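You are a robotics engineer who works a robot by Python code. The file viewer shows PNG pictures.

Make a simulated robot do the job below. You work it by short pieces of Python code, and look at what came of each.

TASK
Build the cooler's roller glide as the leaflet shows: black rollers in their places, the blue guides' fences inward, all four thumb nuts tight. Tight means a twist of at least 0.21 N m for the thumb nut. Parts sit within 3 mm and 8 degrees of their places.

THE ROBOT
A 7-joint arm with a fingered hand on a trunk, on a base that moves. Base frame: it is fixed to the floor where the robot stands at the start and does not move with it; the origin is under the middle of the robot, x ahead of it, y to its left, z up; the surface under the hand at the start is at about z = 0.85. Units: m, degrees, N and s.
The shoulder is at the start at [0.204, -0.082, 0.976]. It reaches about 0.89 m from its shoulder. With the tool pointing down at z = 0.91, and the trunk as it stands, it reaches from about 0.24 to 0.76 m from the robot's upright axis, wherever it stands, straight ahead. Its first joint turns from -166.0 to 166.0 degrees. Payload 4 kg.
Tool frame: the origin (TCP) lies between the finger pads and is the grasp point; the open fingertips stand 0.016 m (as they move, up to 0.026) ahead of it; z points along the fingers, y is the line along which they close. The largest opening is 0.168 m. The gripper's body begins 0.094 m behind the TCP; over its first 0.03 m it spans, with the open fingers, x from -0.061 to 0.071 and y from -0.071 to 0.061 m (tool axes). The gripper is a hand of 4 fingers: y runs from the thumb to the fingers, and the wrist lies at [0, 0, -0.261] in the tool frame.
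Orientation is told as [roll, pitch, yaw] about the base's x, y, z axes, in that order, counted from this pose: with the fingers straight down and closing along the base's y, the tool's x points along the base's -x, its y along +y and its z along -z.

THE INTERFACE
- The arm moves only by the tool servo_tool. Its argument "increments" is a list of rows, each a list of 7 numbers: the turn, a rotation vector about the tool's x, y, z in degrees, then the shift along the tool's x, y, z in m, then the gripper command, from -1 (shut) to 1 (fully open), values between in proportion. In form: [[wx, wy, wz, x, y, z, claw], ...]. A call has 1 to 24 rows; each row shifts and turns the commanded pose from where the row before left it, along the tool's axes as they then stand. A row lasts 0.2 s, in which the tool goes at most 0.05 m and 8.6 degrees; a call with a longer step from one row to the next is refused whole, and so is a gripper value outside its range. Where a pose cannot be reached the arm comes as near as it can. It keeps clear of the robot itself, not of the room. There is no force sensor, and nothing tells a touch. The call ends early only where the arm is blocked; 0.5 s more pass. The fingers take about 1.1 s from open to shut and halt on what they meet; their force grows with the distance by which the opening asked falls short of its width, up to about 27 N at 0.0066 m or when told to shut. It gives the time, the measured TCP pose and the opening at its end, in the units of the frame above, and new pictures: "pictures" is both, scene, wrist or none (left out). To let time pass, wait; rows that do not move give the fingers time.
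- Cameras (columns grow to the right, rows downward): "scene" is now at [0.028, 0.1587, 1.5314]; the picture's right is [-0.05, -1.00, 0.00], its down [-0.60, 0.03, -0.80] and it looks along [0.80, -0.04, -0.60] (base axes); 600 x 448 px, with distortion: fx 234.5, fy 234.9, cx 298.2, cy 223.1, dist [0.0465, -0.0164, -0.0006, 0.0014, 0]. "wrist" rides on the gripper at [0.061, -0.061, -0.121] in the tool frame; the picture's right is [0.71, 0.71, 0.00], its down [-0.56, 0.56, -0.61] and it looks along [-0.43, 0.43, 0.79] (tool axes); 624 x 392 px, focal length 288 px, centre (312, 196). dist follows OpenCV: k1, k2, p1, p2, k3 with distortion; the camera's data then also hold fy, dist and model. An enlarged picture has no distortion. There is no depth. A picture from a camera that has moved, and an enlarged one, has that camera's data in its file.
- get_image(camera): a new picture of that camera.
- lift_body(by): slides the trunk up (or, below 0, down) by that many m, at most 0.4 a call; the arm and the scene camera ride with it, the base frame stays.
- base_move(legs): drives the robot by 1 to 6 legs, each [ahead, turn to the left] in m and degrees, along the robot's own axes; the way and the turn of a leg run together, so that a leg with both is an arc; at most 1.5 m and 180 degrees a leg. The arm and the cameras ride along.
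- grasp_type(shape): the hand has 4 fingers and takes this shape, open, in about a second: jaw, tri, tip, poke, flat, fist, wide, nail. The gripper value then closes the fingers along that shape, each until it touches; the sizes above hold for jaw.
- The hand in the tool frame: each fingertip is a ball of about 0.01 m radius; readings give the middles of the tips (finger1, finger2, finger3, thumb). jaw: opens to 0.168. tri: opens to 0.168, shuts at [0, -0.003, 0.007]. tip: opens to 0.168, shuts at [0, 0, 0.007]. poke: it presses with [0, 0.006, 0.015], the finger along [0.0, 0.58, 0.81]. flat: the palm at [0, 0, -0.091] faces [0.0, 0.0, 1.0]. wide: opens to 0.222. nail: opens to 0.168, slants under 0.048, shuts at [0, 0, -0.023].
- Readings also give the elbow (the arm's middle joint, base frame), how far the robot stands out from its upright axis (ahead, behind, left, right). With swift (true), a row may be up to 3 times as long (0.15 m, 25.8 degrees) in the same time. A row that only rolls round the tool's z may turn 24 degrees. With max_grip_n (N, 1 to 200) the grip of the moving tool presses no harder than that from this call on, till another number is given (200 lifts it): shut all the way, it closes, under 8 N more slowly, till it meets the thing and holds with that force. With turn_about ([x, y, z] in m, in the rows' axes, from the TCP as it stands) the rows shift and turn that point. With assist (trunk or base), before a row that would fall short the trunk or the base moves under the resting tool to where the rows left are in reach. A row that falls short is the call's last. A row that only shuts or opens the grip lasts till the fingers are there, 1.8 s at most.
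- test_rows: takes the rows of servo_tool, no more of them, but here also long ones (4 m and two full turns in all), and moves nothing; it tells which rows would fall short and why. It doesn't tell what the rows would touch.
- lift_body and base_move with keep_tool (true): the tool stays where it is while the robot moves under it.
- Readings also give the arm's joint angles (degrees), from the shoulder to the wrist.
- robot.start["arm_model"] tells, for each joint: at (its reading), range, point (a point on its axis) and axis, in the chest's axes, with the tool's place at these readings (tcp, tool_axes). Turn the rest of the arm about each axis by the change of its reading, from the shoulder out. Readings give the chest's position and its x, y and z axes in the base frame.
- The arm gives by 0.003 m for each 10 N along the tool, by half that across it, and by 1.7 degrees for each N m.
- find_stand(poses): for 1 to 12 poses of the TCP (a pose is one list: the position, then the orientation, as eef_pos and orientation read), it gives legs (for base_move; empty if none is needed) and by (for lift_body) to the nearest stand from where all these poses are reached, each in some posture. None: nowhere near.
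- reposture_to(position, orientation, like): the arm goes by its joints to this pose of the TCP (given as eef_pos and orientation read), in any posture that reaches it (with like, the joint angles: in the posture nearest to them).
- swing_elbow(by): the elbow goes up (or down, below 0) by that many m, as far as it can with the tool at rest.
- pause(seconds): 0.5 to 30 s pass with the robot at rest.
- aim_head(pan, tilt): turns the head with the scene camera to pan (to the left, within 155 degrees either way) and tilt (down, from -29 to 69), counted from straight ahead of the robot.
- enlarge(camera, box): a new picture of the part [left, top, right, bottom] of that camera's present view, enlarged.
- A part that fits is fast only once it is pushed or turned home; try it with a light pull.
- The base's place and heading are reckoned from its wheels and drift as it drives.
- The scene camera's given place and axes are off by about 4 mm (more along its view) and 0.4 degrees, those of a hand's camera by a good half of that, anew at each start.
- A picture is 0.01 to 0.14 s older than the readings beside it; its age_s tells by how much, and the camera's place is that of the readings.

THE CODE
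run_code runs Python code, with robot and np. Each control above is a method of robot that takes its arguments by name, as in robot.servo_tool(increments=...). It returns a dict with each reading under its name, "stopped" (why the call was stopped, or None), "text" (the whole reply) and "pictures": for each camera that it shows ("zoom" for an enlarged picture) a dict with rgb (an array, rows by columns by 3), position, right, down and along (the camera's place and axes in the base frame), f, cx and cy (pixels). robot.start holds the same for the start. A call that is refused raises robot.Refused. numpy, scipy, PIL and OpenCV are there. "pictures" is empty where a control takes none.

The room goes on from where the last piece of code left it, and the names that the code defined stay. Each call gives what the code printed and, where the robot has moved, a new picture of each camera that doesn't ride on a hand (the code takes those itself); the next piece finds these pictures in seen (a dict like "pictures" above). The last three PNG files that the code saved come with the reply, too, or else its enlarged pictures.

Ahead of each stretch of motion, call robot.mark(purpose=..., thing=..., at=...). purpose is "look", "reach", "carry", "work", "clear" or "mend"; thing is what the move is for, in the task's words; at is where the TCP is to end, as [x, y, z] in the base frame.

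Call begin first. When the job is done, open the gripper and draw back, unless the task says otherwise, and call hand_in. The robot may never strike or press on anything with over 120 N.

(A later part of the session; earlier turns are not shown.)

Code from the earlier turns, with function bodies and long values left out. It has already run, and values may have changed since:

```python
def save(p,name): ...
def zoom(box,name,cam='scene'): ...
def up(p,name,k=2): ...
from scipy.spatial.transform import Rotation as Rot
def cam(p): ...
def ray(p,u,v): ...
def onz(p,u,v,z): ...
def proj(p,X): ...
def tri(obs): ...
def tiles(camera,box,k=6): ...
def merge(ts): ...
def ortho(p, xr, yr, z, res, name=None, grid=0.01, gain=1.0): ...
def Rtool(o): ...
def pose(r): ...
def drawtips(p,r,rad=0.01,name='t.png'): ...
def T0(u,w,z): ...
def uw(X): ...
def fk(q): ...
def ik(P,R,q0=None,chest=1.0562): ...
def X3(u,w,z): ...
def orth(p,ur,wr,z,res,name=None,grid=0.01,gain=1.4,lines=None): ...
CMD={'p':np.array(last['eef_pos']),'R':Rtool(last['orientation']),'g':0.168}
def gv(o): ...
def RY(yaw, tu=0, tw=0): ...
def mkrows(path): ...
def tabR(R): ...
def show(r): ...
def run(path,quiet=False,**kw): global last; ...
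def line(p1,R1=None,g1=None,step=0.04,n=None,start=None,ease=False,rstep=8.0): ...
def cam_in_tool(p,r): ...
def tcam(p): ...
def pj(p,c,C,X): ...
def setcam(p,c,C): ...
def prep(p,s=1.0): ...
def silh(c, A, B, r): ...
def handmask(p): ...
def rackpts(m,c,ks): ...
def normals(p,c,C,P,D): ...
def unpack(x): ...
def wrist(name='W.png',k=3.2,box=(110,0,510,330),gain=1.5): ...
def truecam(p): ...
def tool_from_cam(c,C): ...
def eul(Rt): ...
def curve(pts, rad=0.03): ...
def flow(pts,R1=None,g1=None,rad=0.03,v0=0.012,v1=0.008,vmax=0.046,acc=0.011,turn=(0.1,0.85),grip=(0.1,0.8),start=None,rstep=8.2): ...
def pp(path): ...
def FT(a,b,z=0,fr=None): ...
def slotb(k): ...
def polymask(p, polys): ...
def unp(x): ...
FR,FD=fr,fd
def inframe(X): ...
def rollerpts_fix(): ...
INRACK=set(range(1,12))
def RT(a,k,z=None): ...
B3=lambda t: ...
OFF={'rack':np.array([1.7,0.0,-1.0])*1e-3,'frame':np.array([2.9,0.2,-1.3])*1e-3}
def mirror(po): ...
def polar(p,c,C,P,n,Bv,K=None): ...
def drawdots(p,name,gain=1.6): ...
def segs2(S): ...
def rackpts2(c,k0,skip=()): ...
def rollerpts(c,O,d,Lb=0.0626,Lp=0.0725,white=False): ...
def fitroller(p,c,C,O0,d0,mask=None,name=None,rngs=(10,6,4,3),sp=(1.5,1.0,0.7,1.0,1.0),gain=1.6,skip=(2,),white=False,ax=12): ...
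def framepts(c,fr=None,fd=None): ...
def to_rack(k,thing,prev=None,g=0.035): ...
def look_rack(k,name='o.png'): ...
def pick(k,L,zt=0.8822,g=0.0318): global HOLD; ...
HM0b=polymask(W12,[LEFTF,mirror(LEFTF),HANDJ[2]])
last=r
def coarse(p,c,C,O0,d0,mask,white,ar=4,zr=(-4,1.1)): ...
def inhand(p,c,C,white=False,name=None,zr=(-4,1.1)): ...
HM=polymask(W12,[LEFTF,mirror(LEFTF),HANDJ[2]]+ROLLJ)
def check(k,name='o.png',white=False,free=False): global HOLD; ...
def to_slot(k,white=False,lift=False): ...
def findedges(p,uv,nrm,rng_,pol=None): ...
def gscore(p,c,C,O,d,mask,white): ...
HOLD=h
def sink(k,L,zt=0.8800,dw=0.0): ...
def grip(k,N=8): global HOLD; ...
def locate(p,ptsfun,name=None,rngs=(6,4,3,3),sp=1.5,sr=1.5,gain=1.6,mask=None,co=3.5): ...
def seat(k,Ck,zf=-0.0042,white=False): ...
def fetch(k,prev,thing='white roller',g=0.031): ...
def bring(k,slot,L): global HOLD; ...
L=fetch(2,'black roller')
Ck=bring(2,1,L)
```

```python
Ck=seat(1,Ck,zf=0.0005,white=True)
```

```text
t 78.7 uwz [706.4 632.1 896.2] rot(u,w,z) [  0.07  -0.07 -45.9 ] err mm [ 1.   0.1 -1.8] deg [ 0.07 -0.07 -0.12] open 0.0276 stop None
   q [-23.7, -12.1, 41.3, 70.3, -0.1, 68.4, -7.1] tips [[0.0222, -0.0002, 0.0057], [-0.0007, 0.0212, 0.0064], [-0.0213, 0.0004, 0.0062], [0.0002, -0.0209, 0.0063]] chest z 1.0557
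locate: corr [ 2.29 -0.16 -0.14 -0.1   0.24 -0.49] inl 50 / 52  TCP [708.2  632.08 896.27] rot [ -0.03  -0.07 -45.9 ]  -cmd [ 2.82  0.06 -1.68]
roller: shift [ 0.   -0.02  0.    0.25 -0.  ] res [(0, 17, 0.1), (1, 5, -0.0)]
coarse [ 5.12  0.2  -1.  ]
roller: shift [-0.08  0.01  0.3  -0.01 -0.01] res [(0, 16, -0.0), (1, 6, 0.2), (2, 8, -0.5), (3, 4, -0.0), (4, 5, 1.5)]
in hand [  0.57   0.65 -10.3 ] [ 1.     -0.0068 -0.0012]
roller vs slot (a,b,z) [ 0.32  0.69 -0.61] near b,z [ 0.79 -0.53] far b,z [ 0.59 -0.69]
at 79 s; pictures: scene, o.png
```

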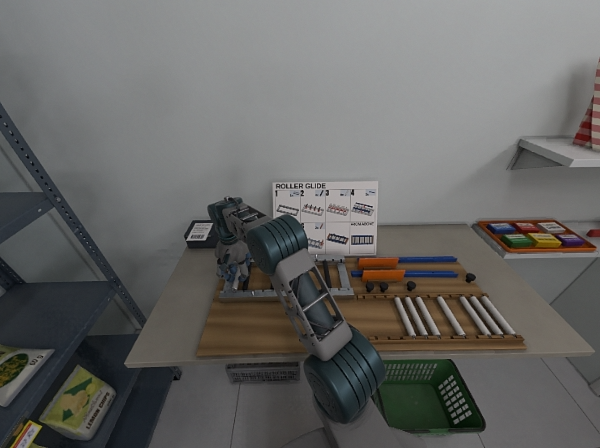

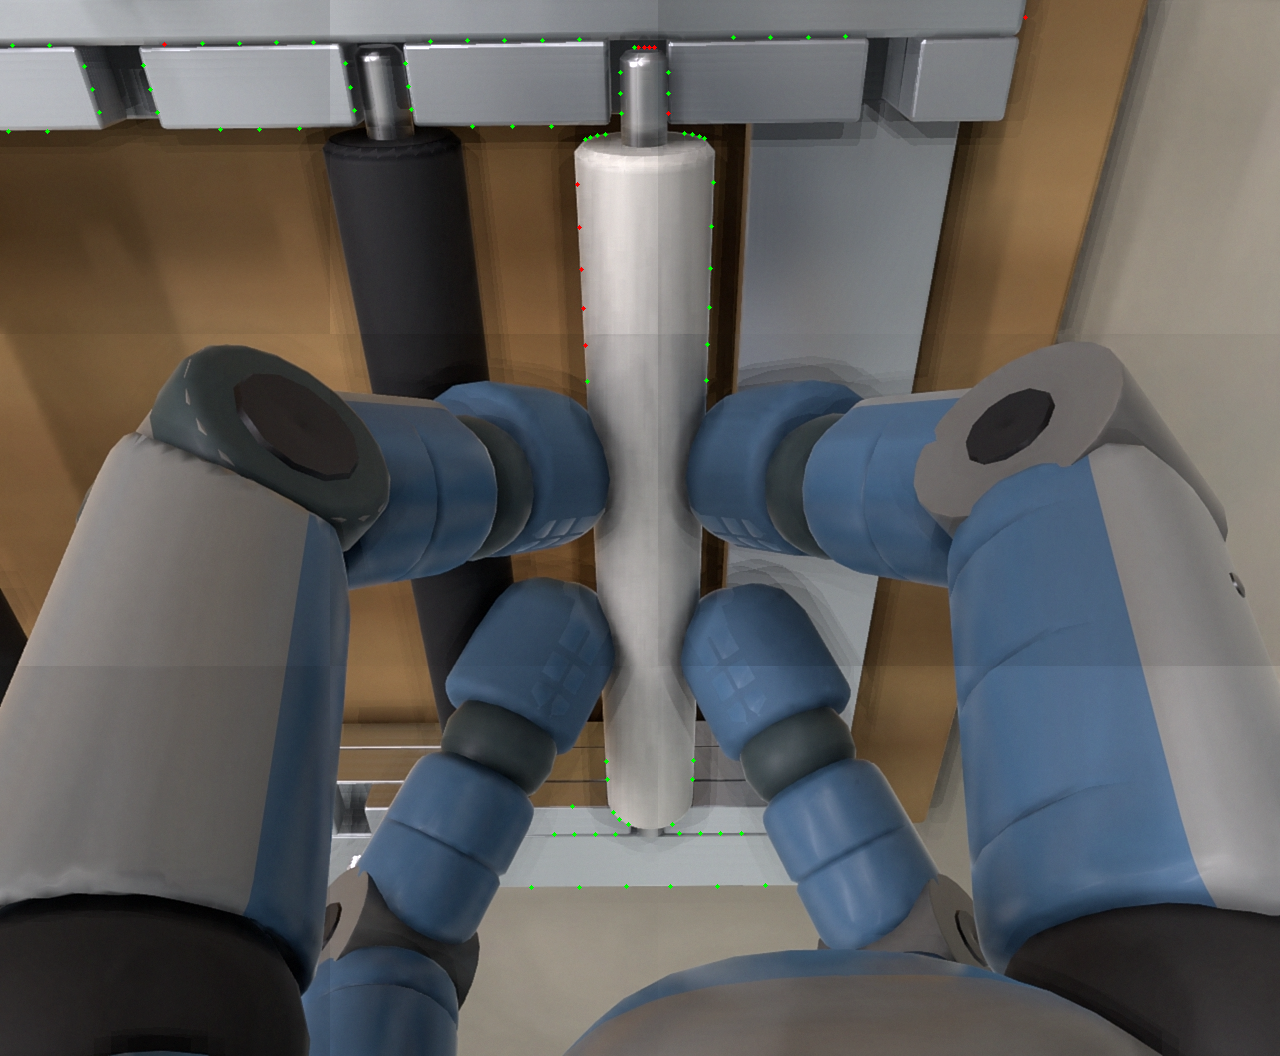

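```python
def release(slot,thing='white roller',g=0.031,name='t1.png'):
    robot.mark(purpose='clear',thing=thing,at=[float(v) for v in CMD['p']+[0,0,0.03]])
    run([(CMD['p'],CMD['R'],g)])
    p=wrist(None); q,Pt,Rt=locate(p,framepts,None,mask=HM); c,C=tcam(q)
    O0=FT(0,slotb(slot),-0.0047); d0=np.array([1,FR[2],0])
    O1,d1=fitroller(q,c,C,O0,d0,HM0b,None,rngs=(8,4),sp=(.01,1,.01,1,.01),white=True,ax=0,skip=(2,3,4))
    O1=coarse(q,c,C,O1,d1,HM0b,True,ar=1.5,zr=(-1,6.1))
    O,d=fitroller(q,c,C,O1,d1,HM0b,name,rngs=(3,2.5),sp=(.5,.5,.7,.5,.3),white=True,ax=0,skip=())
    e=inframe(O)-[0,slotb(slot),0]; print('after release',np.round(e*1000,2),np.round(d,4)); return e
def fetch(k,thing='white roller',g=0.031):
    tgt=B3(RT(0,k,0.892)-OFF['rack']); c0=CMD['p'].copy(); c0[2]=0.945; c1=tgt.copy(); c1[2]=0.945
    robot.mark(purpose='reach',thing=thing,at=[float(v) for v in B3(RT(0,k,0.881))])
    path=flow([c0,c1,tgt],RY(-45.35),g,v1=0.018)
    path+=[(np.r_[tgt[:2],z],path[-1][1],g) for z in (0.8865,0.883,0.8813)]
    txt=robot.test_rows(increments=mkrows(path[:24]))['text']
    if not txt.startswith('every row'): print(txt); raise RuntimeError
    print(len(path),'rows'); run(path); return look_rack(k,'o2.png')
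OFF['rack']=np.array([1.1,0.0,-0.6])*1e-3
e=release(1)
if e[2]<-0.0035: L=fetch(3)
```

```text
t 79.4 uwz [706.3 632.3 896.7] rot(u,w,z) [  0.07  -0.07 -45.9 ] err mm [ 0.9  0.2 -1.3] deg [ 0.07 -0.07 -0.12] open 0.0306 stop None
   q [-23.7, -12.1, 41.3, 70.2, 0.0, 68.4, -7.1] tips [[0.0235, -0.0001, 0.0058], [0.0003, 0.0252, 0.0063], [-0.0222, -0.0003, 0.0051], [-0.0004, -0.0223, 0.0058]] chest z 1.0558
locate: corr [ 2.32 -0.12 -0.13 -0.13  0.29 -0.32] inl 51 / 52  TCP [708.04 632.28 896.81] rot [ -0.04  -0.09 -45.89]  -cmd [ 2.66  0.26 -1.14]
roller: shift [-0.    0.2   0.   -0.06 -0.  ] res [(0, 9, 0.1), (1, 5, -2.8)]
coarse [4.45 0.3  3.5 ]
roller: shift [-0.09  0.43  0.54 -0.02 -0.14] res [(0, 16, 0.1), (1, 6, 0.3), (2, 8, -0.2), (3, 4, 0.1), (4, 5, 1.7)]
after release [ 0.2   0.64 -0.66] [ 1.     -0.0064 -0.0023]
at 80 s; pictures: scene, t1.png
```

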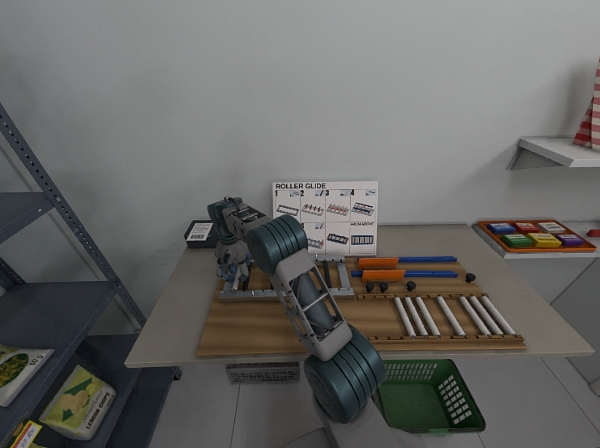

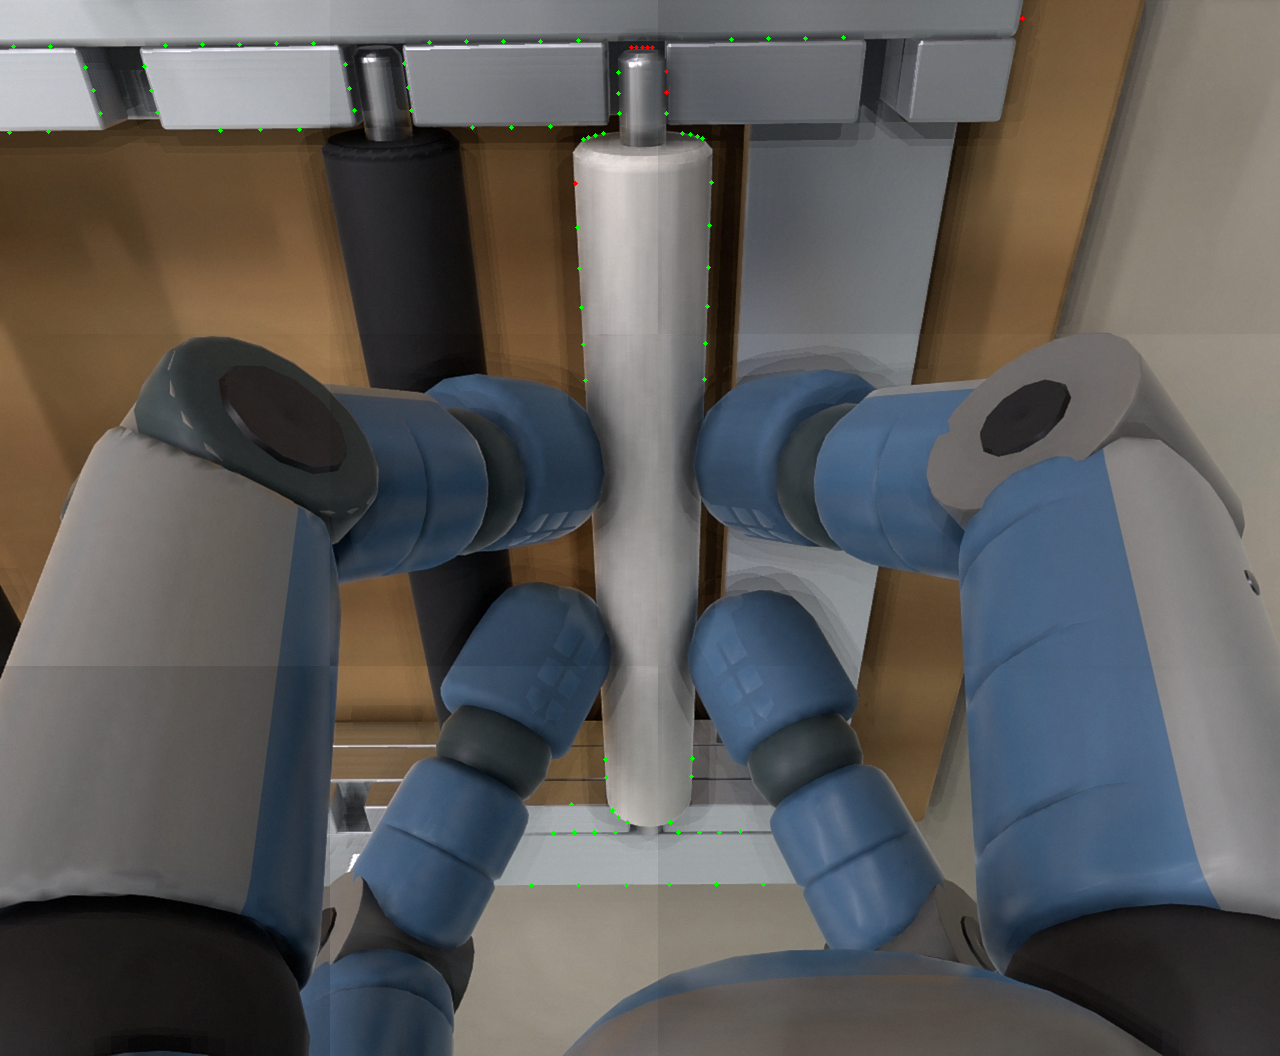

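```python
def seated(slot,name='t1.png'):
    p=wrist(None); q,Pt,Rt=locate(p,framepts,None,mask=HM); c,C=tcam(q)
    O0=FT(0,slotb(slot),-0.0047); d0=np.array([1,FR[2],0])
    O1,d1=fitroller(q,c,C,O0,d0,HM0b,None,rngs=(8,4),sp=(.01,1,.01,1,.01),white=True,ax=0,skip=(2,3,4))
    O1=coarse(q,c,C,O1,d1,HM0b,True,ar=1.5,zr=(-1,8.1))
    O,d=fitroller(q,c,C,O1,d1,HM0b,name,rngs=(3,2.5),sp=(.5,.5,.7,.5,.3),white=True,ax=0,skip=())
    e=inframe(O)-[0,slotb(slot),0]; print('after release',np.round(e*1000,2),np.round(d,4)); return e
p0=CMD['p'].copy()
run([(p0+[0,0,z],CMD['R'],CMD['g']) for z in (0.002,0.005,0.009)])
e=seated(1)
```

```text
t 80.5 uwz [707.5 632.8 905.5] rot(u,w,z) [  0.14  -0.14 -45.9 ] err mm [ 2.1  0.7 -1.5] deg [ 0.14 -0.14 -0.12] open 0.0316 stop None
   q [-23.8, -11.9, 40.9, 69.1, -0.1, 69.9, -7.2] tips [[0.0236, -0.0003, 0.0063], [0.0004, 0.0243, 0.0063], [-0.0252, -0.0011, 0.0056], [0.0003, -0.0248, 0.0062]] chest z 1.0557
locate: corr [ 0.89 -0.43  1.08 -0.11 -0.2  -0.16] inl 43 / 43  TCP [708.87 632.85 905.86] rot [  0.03  -0.11 -45.9 ]  -cmd [ 3.49  0.82 -1.1 ]
roller: shift [ 0.    0.44  0.   -0.19 -0.  ] res [(0, 14, -0.4), (1, 6, 0.1)]
coarse [ 3.38  1.1  -1.  ]
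roller: shift [ 0.09  0.1   0.13  0.1  -0.23] res [(0, 14, -0.1), (1, 6, -0.0), (2, 6, -0.0), (3, 6, 0.0), (4, 5, 0.4)]
after release [ 1.18  0.54 -5.57] [ 1.     -0.0066 -0.0037]
at 81 s; pictures: scene, t1.png
```

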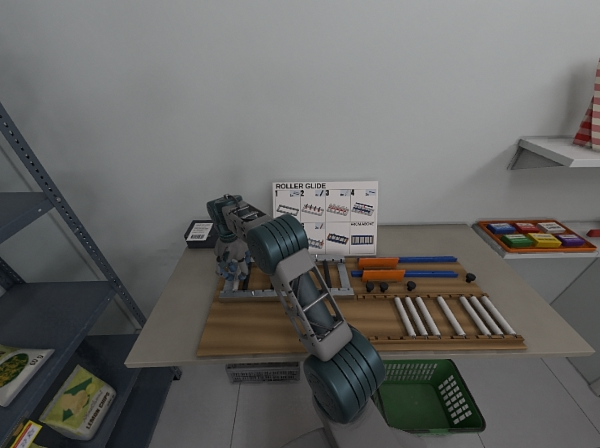

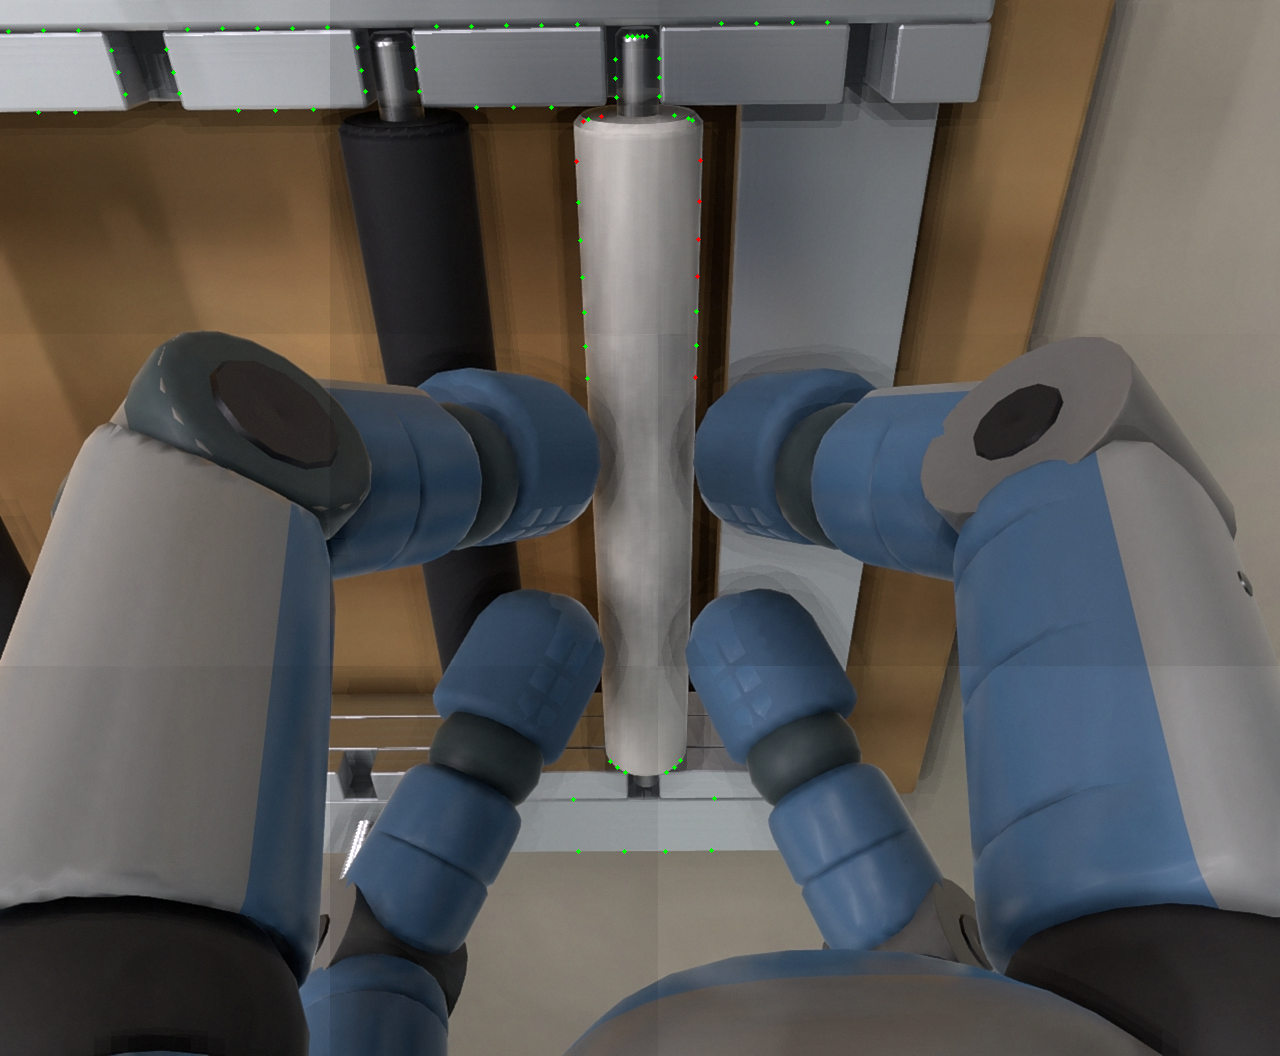

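```python
def release(slot,thing='white roller',g=0.031):
    robot.mark(purpose='clear',thing=thing,at=[float(v) for v in CMD['p']+[0,0,0.03]])
    p0=CMD['p'].copy()
    run([(p0+[0,0,z],CMD['R'],g) for z in (0,0.001,0.004,0.009)],quiet=True)
    return seated(slot)
L=fetch(3)
h=(L[3]-L[1])*1000
if abs(h[1])<1.3 and h[2]>-11.3 and abs(h[0])<2.5: Ck=bring(3,3,L)
```

```text
21 rows
t 85.2 uwz [545.   93.2 879.4] rot(u,w,z) [  0.14  -0.   -45.3 ] err mm [ 1.2 -0.8 -1.9] deg [ 0.14 -0.    0.05] open 0.0295 stop None
   q [33.5, -11.0, -2.8, 138.3, 0.0, 44.5, -66.1] tips [[0.0244, 0.0008, 0.007], [-0.0004, 0.0252, 0.0057], [-0.0253, 0.0002, 0.0069], [-0.0004, -0.0247, 0.0073]] chest z 1.0558
locate: corr [-0.73 -0.38  0.08  0.01  1.41  2.76] inl 49 / 68  TCP [545.44  93.61 880.69] rot [ -0.03  -0.14 -45.23]  -cmd [ 1.58 -0.43 -0.61]
roller: shift [-0.24 -0.23  0.    0.27 -0.  ] res [(0, 20, -0.3), (1, 5, 0.2), (3, 6, 0.1), (4, 5, 0.1)]
roller - TCP [-0.71  0.2  -9.99] yaw -0.07
t 85.9 uwz [545.   93.1 878.9] rot(u,w,z) [  0.14  -0.   -45.3 ] err mm [ 1.2 -0.9 -2.4] deg [ 0.14 -0.    0.05] open 0.0283 stop None
   q [33.5, -11.0, -2.7, 138.3, 0.0, 44.4, -66.1] tips [[0.0224, -0.0005, 0.0057], [0.0003, 0.0225, 0.0073], [-0.0216, -0.0001, 0.0061], [0.0001, -0.0216, 0.0066]] chest z 1.0557
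t 90.1 uwz [707.7 567.2 903.4] rot(u,w,z) [  0.14  -0.   -45.3 ] err mm [ 1.7 -0.  -1.9] deg [ 0.14 -0.    0.2 ] open 0.0293 stop None
   q [-17.7, -13.5, 33.0, 82.7, 0.0, 64.2, -12.3] tips [[0.0224, -0.0005, 0.0057], [0.0003, 0.0225, 0.0073], [-0.0216, -0.0001, 0.0061], [0.0001, -0.0216, 0.0066]] chest z 1.0557
locate: corr [ 2.   -0.35 -1.17 -0.05 -0.54  0.25] inl 67 / 67  TCP [708.39 567.17 903.2 ] rot [ -0.05  -0.11 -45.25]  -cmd [ 2.44 -0.07 -2.07]
roller: shift [ 0.   -0.02  0.   -0.1  -0.  ] res [(0, 16, -0.1), (1, 6, -0.1)]
coarse [5.79 1.   1.  ]
roller: shift [ 0.08  0.02 -0.04  0.   -0.04] res [(0, 16, 0.0), (1, 6, -0.1), (2, 8, -0.4), (3, 6, 0.1), (4, 5, 1.3)]
in hand [ 0.36  0.19 -9.74] [ 1.     -0.0034 -0.0012]
roller vs slot (a,b,z) [ 0.64 -0.68  6.89] near b,z [-0.82  6.97] far b,z [-0.55  6.81]
at 90 s; pictures: scene, o2.png, o.png
```

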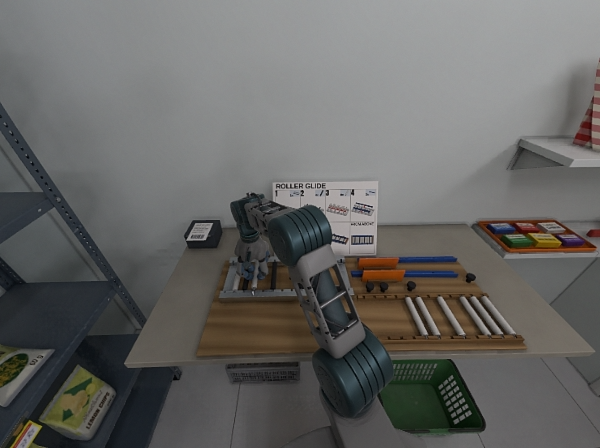

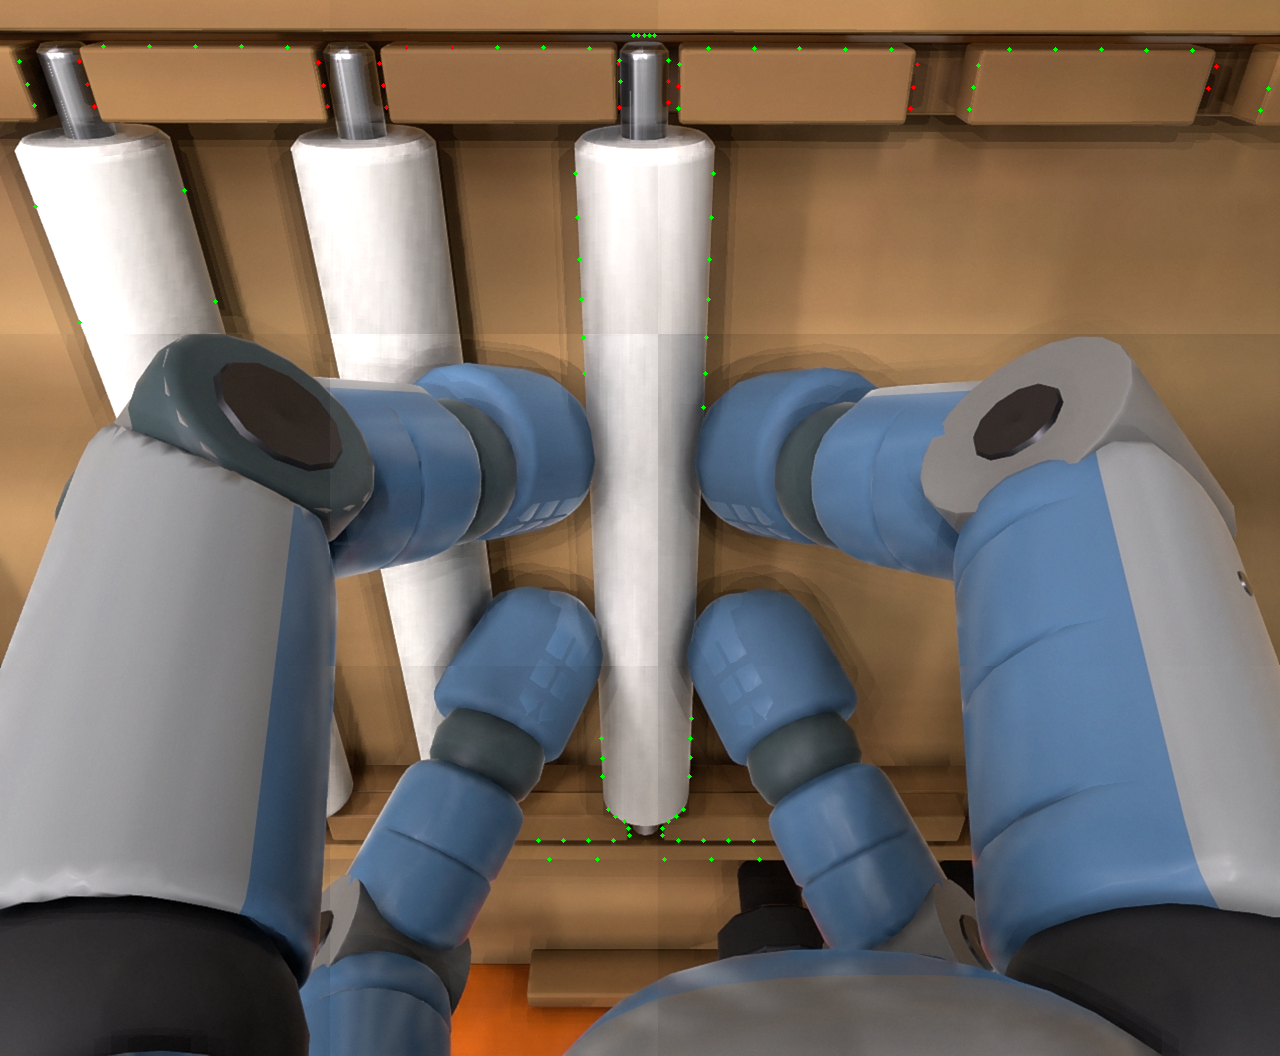

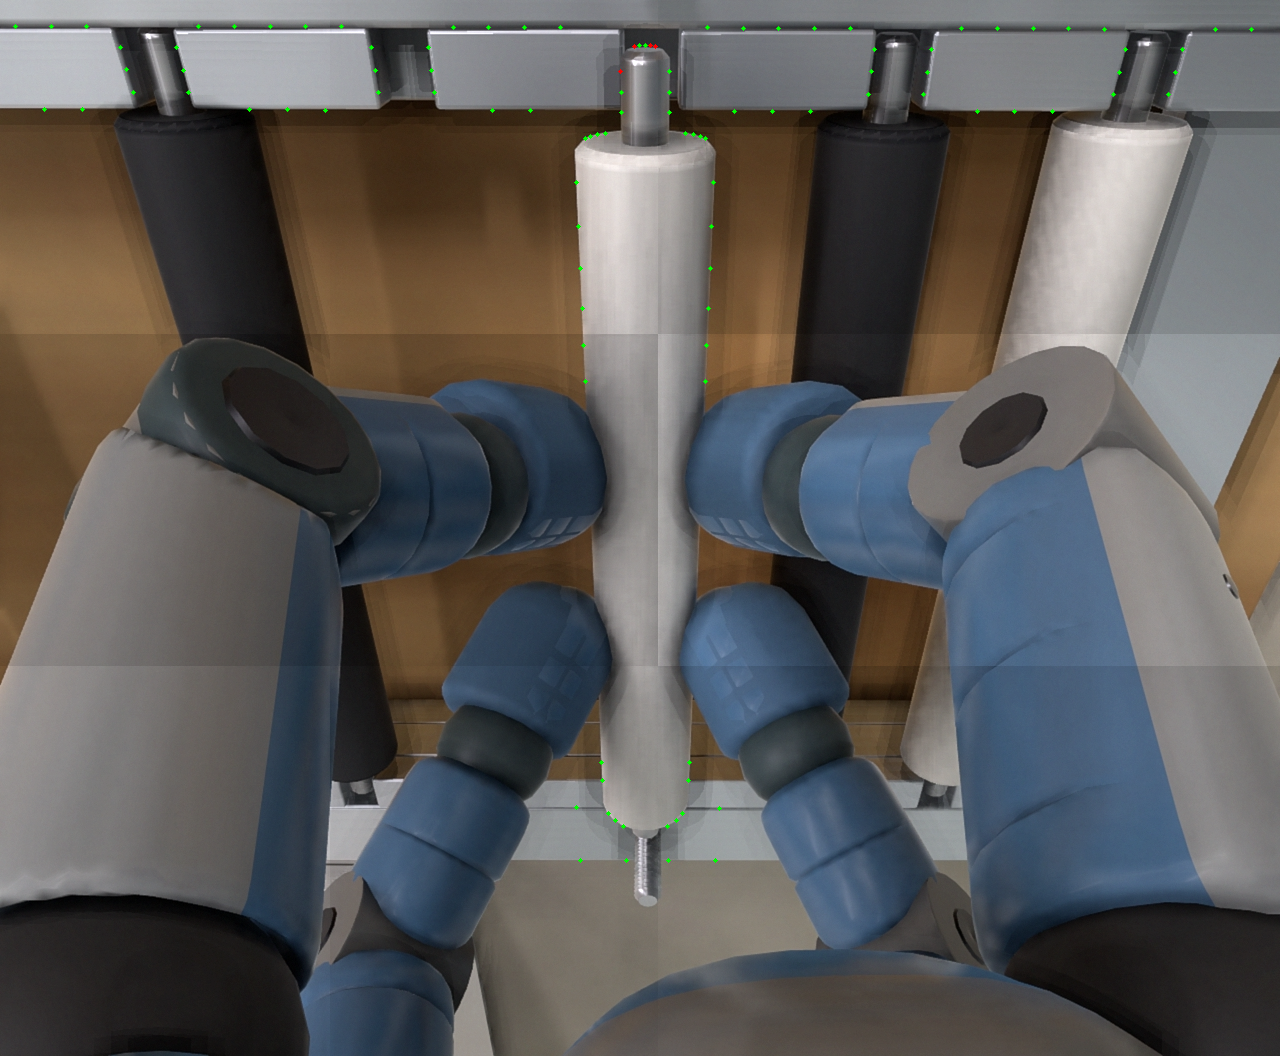

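```python
def seat(k,Ck,zf=0.0015,white=True):
    q,Pt,e,yw=Ck
    p1=CMD['p']+B3([-(e[0]-0.0002),-(e[1]-0.0001),0]); R1=CMD['R'] if abs(yw)<0.25 else Rot.from_rotvec([0,0,-np.radians(yw)*.8]).as_matrix()@CMD['R']
    dz=zf-e[2]; path=[(p1+[0,0,z],R1,CMD['g']) for z in (-0.001,-0.001+(dz+.001)*.6,dz)]
    run(path); return check(k,white=white,free=False)
def put(slot,Ck):
    Ck=seat(slot,Ck); e=Ck[2]
    if abs(e[0])<0.0009 and abs(e[1])<0.0012 and e[2]<0.0025: return release(slot)
    print('NOT released'); return None
e=put(3,Ck)
```

```text
t 91.1 uwz [706.1 568.2 899.4] rot(u,w,z) [  0.14  -0.   -45.3 ] err mm [ 0.6  0.1 -0.5] deg [ 0.14 -0.    0.2 ] open 0.0293 stop None
   q [-17.8, -13.6, 33.5, 83.0, 0.0, 63.5, -12.2] tips [[0.0224, -0.0005, 0.0057], [0.0003, 0.0225, 0.0073], [-0.0216, -0.0001, 0.0061], [0.0001, -0.0216, 0.0066]] chest z 1.0557
locate: corr [ 2.03 -0.21 -0.6  -0.21 -1.92  1.54] inl 70 / 72  TCP [708.02 568.24 898.68] rot [  0.04  -0.13 -45.25]  -cmd [ 2.52  0.22 -1.2 ]
roller: shift [ 0. -0.  0. -0. -0.] res [(0, 16, 0.0), (1, 4, -1.2)]
coarse [5.88 0.   0.  ]
roller: shift [-0.01 -0.01  0.04  0.03 -0.03] res [(0, 16, -0.1), (1, 4, -0.0), (2, 8, -0.3), (3, 5, 0.0), (4, 5, 1.7)]
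in hand [ 0.35  0.19 -9.69] [ 1.     -0.003  -0.0014]
roller vs slot (a,b,z) [0.26 0.38 2.41] near b,z [0.22 2.51] far b,z [0.54 2.31]
locate: corr [ 0.36  0.34 -0.02  0.13 -0.71  0.22] inl 70 / 70  TCP [708.1  568.63 906.86] rot [ -0.03  -0.18 -45.23]  -cmd [ 2.6   0.61 -2.02]
roller: shift [-0.   -0.32 -0.    0.27  0.  ] res [(0, 9, 0.2), (1, 6, -0.3)]
coarse [3.44 1.3  7.  ]
roller: shift [-0.12  0.2  -0.04  0.27  0.02] res [(0, 3, -1.7), (1, 4, 0.1), (2, 4, -0.0), (4, 5, -0.3)]
after release [ 1.18 -0.11  2.26] [1.     0.0033 0.0003]
at 93 s; pictures: scene, o.png, t1.png
```

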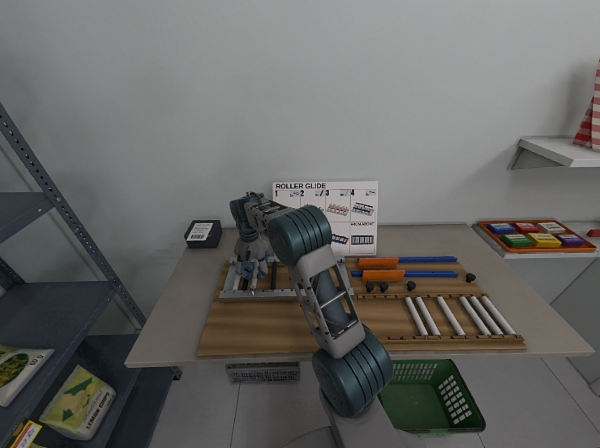

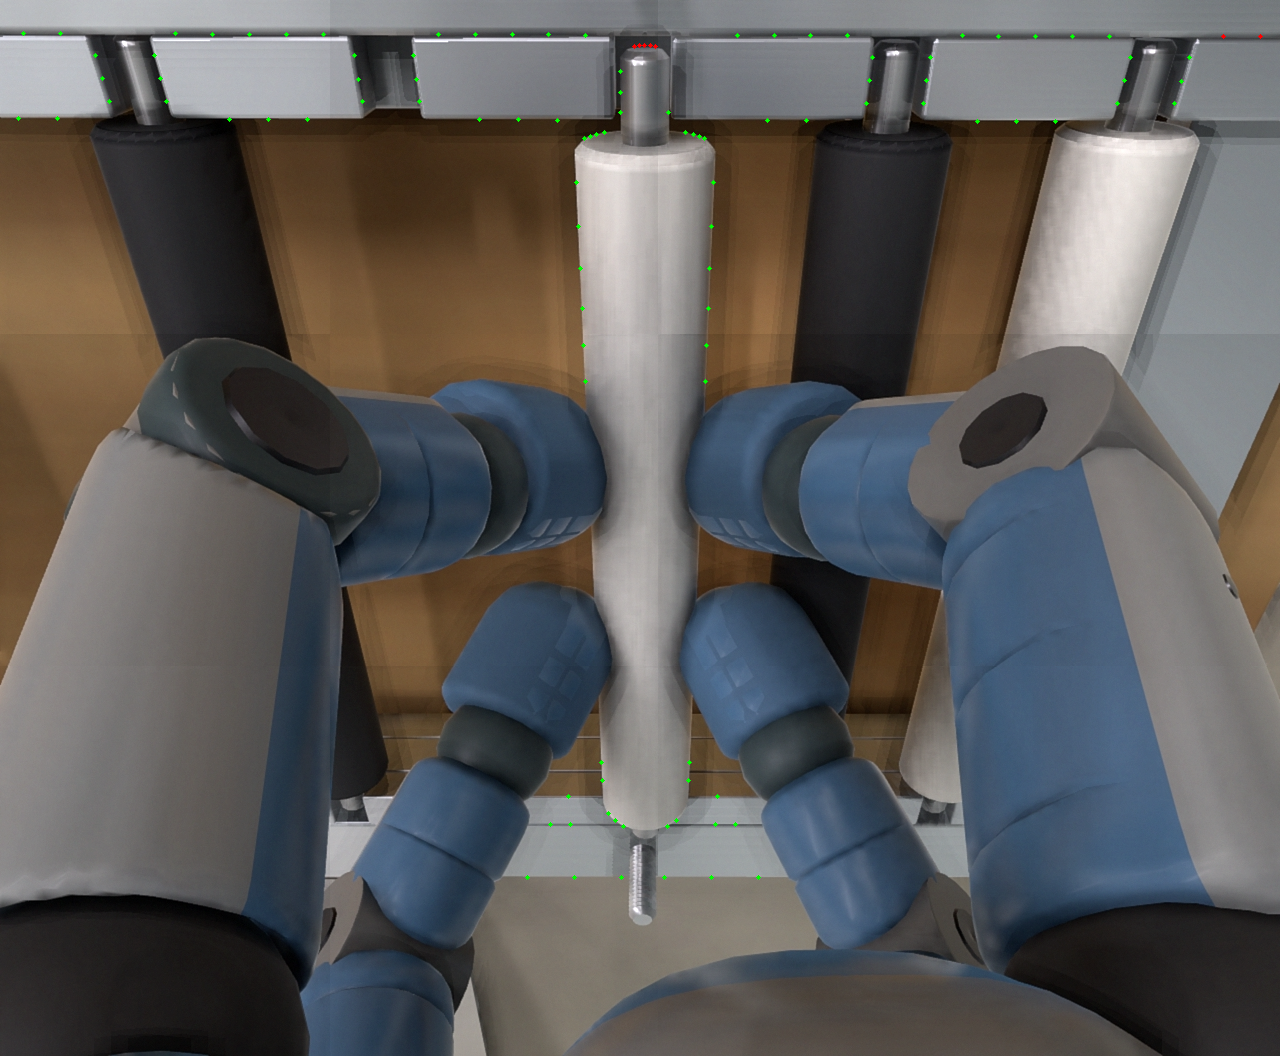

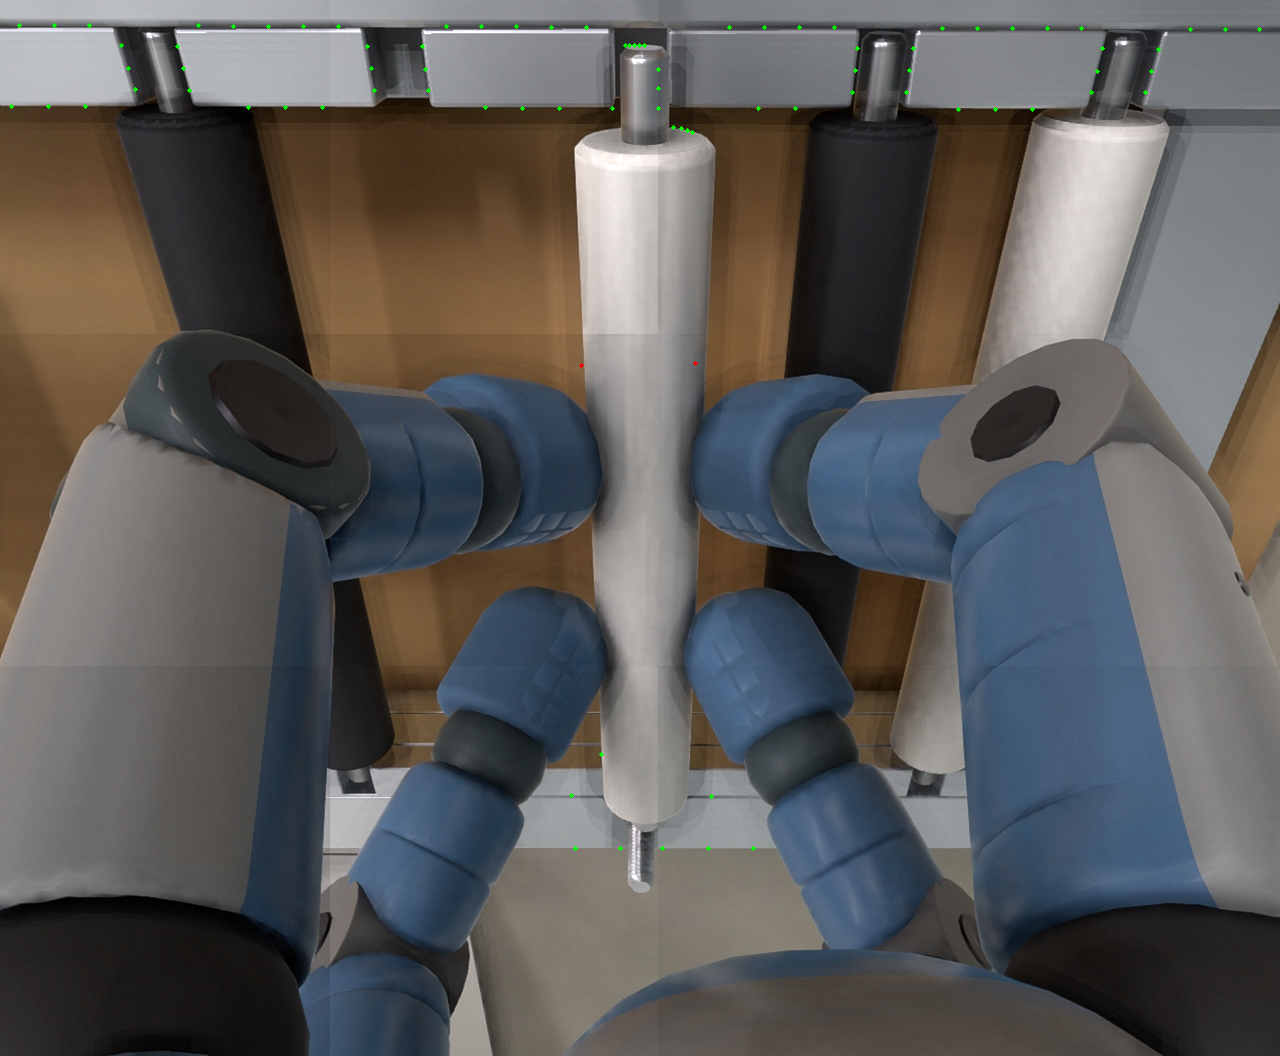

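```python
show(last)
robot.mark(purpose='mend',thing='white roller',at=[float(v) for v in B3(FT(0,slotb(3),0.011))])
Ck=check(3,white=True)
q,Pt,e,yw=Ck
if e[2]>0.005:
    Ck=seat(3,Ck,zf=0.0005)
```

```text
t 92.5 uwz [707.4 568.7 906.7] rot(u,w,z) [  0.14  -0.   -45.2 ] err mm [ 1.8  0.6 -2.2] deg [ 0.14 -0.    0.3 ] open 0.0327 stop None
   q [-17.9, -13.5, 32.9, 82.3, 0.0, 64.8, -12.2] tips [[0.023, -0.0002, 0.0057], [0.0003, 0.0235, 0.0053], [-0.0229, -0.0005, 0.0059], [-0.0007, -0.0234, 0.0053]] chest z 1.0557
locate: corr [ 0.36  0.34 -0.02  0.12 -0.73  0.25] inl 70 / 70  TCP [708.1  568.64 906.86] rot [ -0.03  -0.18 -45.23]  -cmd [ 2.59  0.62 -2.02]
roller: shift [ 0.    0.04  0.    0.04 -0.  ] res [(0, 15, -0.0), (1, 6, 0.0)]
coarse [ 5.69  0.   -1.5 ]
roller: shift [ 0.03 -0.11 -0.23  0.04 -0.02] res [(0, 13, 0.4), (1, 5, -0.3), (2, 8, -0.7), (3, 4, 0.1), (4, 5, 0.5)]
in hand [  0.39   0.11 -11.42] [ 1.     -0.0013 -0.0006]
roller vs slot (a,b,z) [0.38 0.71 8.86] near b,z [0.43 8.91] far b,z [0.98 8.81]
t 93.7 uwz [707.  567.5 899.3] rot(u,w,z) [  0.14  -0.   -45.2 ] err mm [ 1.7  0.1 -1.2] deg [ 0.14 -0.    0.3 ] open 0.0302 stop None
   q [-17.7, -13.6, 33.5, 83.0, 0.0, 63.5, -12.3] tips [[0.0229, -0.0005, 0.0069], [0.0003, 0.0235, 0.0053], [-0.0229, -0.0005, 0.0059], [0.0002, -0.0233, 0.006]] chest z 1.0557
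locate: corr [ 2.19 -0.35 -0.12 -0.21 -0.35  1.08] inl 74 / 74  TCP [708.33 567.68 898.97] rot [ -0.03  -0.13 -45.25]  -cmd [ 3.    0.26 -1.55]
roller: shift [ 0.   -0.04  0.   -0.08 -0.  ] res [(0, 16, 0.0), (1, 6, -0.0)]
coarse [ 5.56  0.   -0.5 ]
roller: shift [ 0.02 -0.09 -0.18  0.12 -0.01] res [(0, 11, 0.1), (1, 6, -1.4), (2, 8, -1.0), (3, 5, 0.0), (4, 5, 0.6)]
in hand [  0.4   -0.01 -12.11] [ 1.     -0.0011 -0.0018]
roller vs slot (a,b,z) [ 0.62 -0.38  0.29] near b,z [-0.67  0.42] far b,z [-0.08  0.16]
at 94 s; pictures: scene, o.png
```

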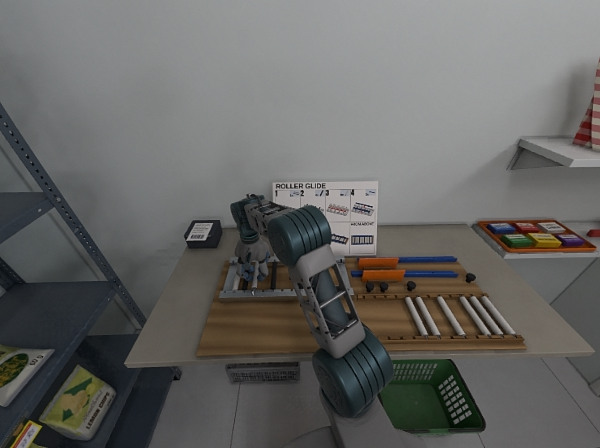

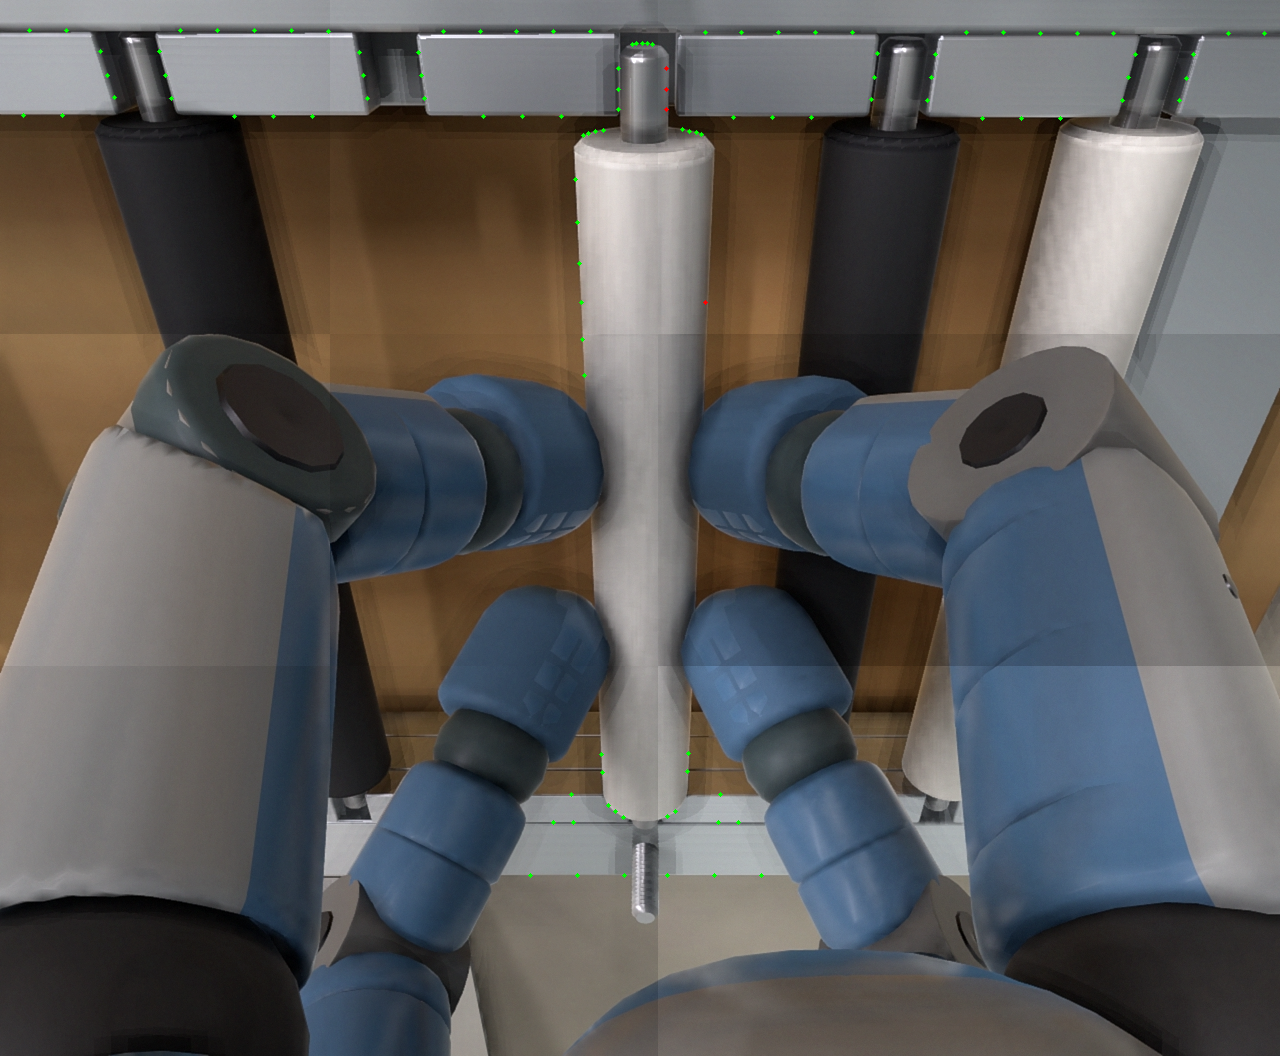

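```python
def release(slot,thing='white roller',g=0.038):
    robot.mark(purpose='clear',thing=thing,at=[float(v) for v in CMD['p']+[0,0,0.03]])
    run([(CMD['p'],CMD['R'],g)])
    return seated(slot)
e=release(3)
```

```text
t 94.7 uwz [706.5 567.  900.8] rot(u,w,z) [  0.21  -0.07 -45.3 ] err mm [ 1.2 -0.4  0.3] deg [ 0.21 -0.07  0.2 ] open 0.0376 stop None
   q [-17.7, -13.6, 33.4, 83.0, 0.0, 63.6, -12.3] tips [[0.0254, -0.0006, 0.0061], [-0.0005, 0.0249, 0.0058], [-0.028, -0.0004, 0.006], [0.0, -0.0275, 0.0059]] chest z 1.0558
locate: corr [ 1.81 -0.15 -1.17  0.36 -1.03  1.28] inl 72 / 72  TCP [708.45 566.78 900.07] rot [  0.08  -0.22 -45.29]  -cmd [ 3.13 -0.63 -0.45]
roller: shift [ 0.    0.22  0.   -0.06 -0.  ] res [(0, 16, -0.0), (1, 3, -2.4)]
coarse [ 4.41  0.7  -1.  ]
roller: shift [ 0.2   0.06  0.2   0.05 -0.27] res [(0, 16, 0.4), (1, 5, -0.0), (2, 5, -0.0), (3, 6, 0.1), (4, 4, 0.9)]
after release [ 0.9   0.28 -5.5 ] [ 1.     -0.0054 -0.0044]
at 95 s; pictures: scene, t1.png
```

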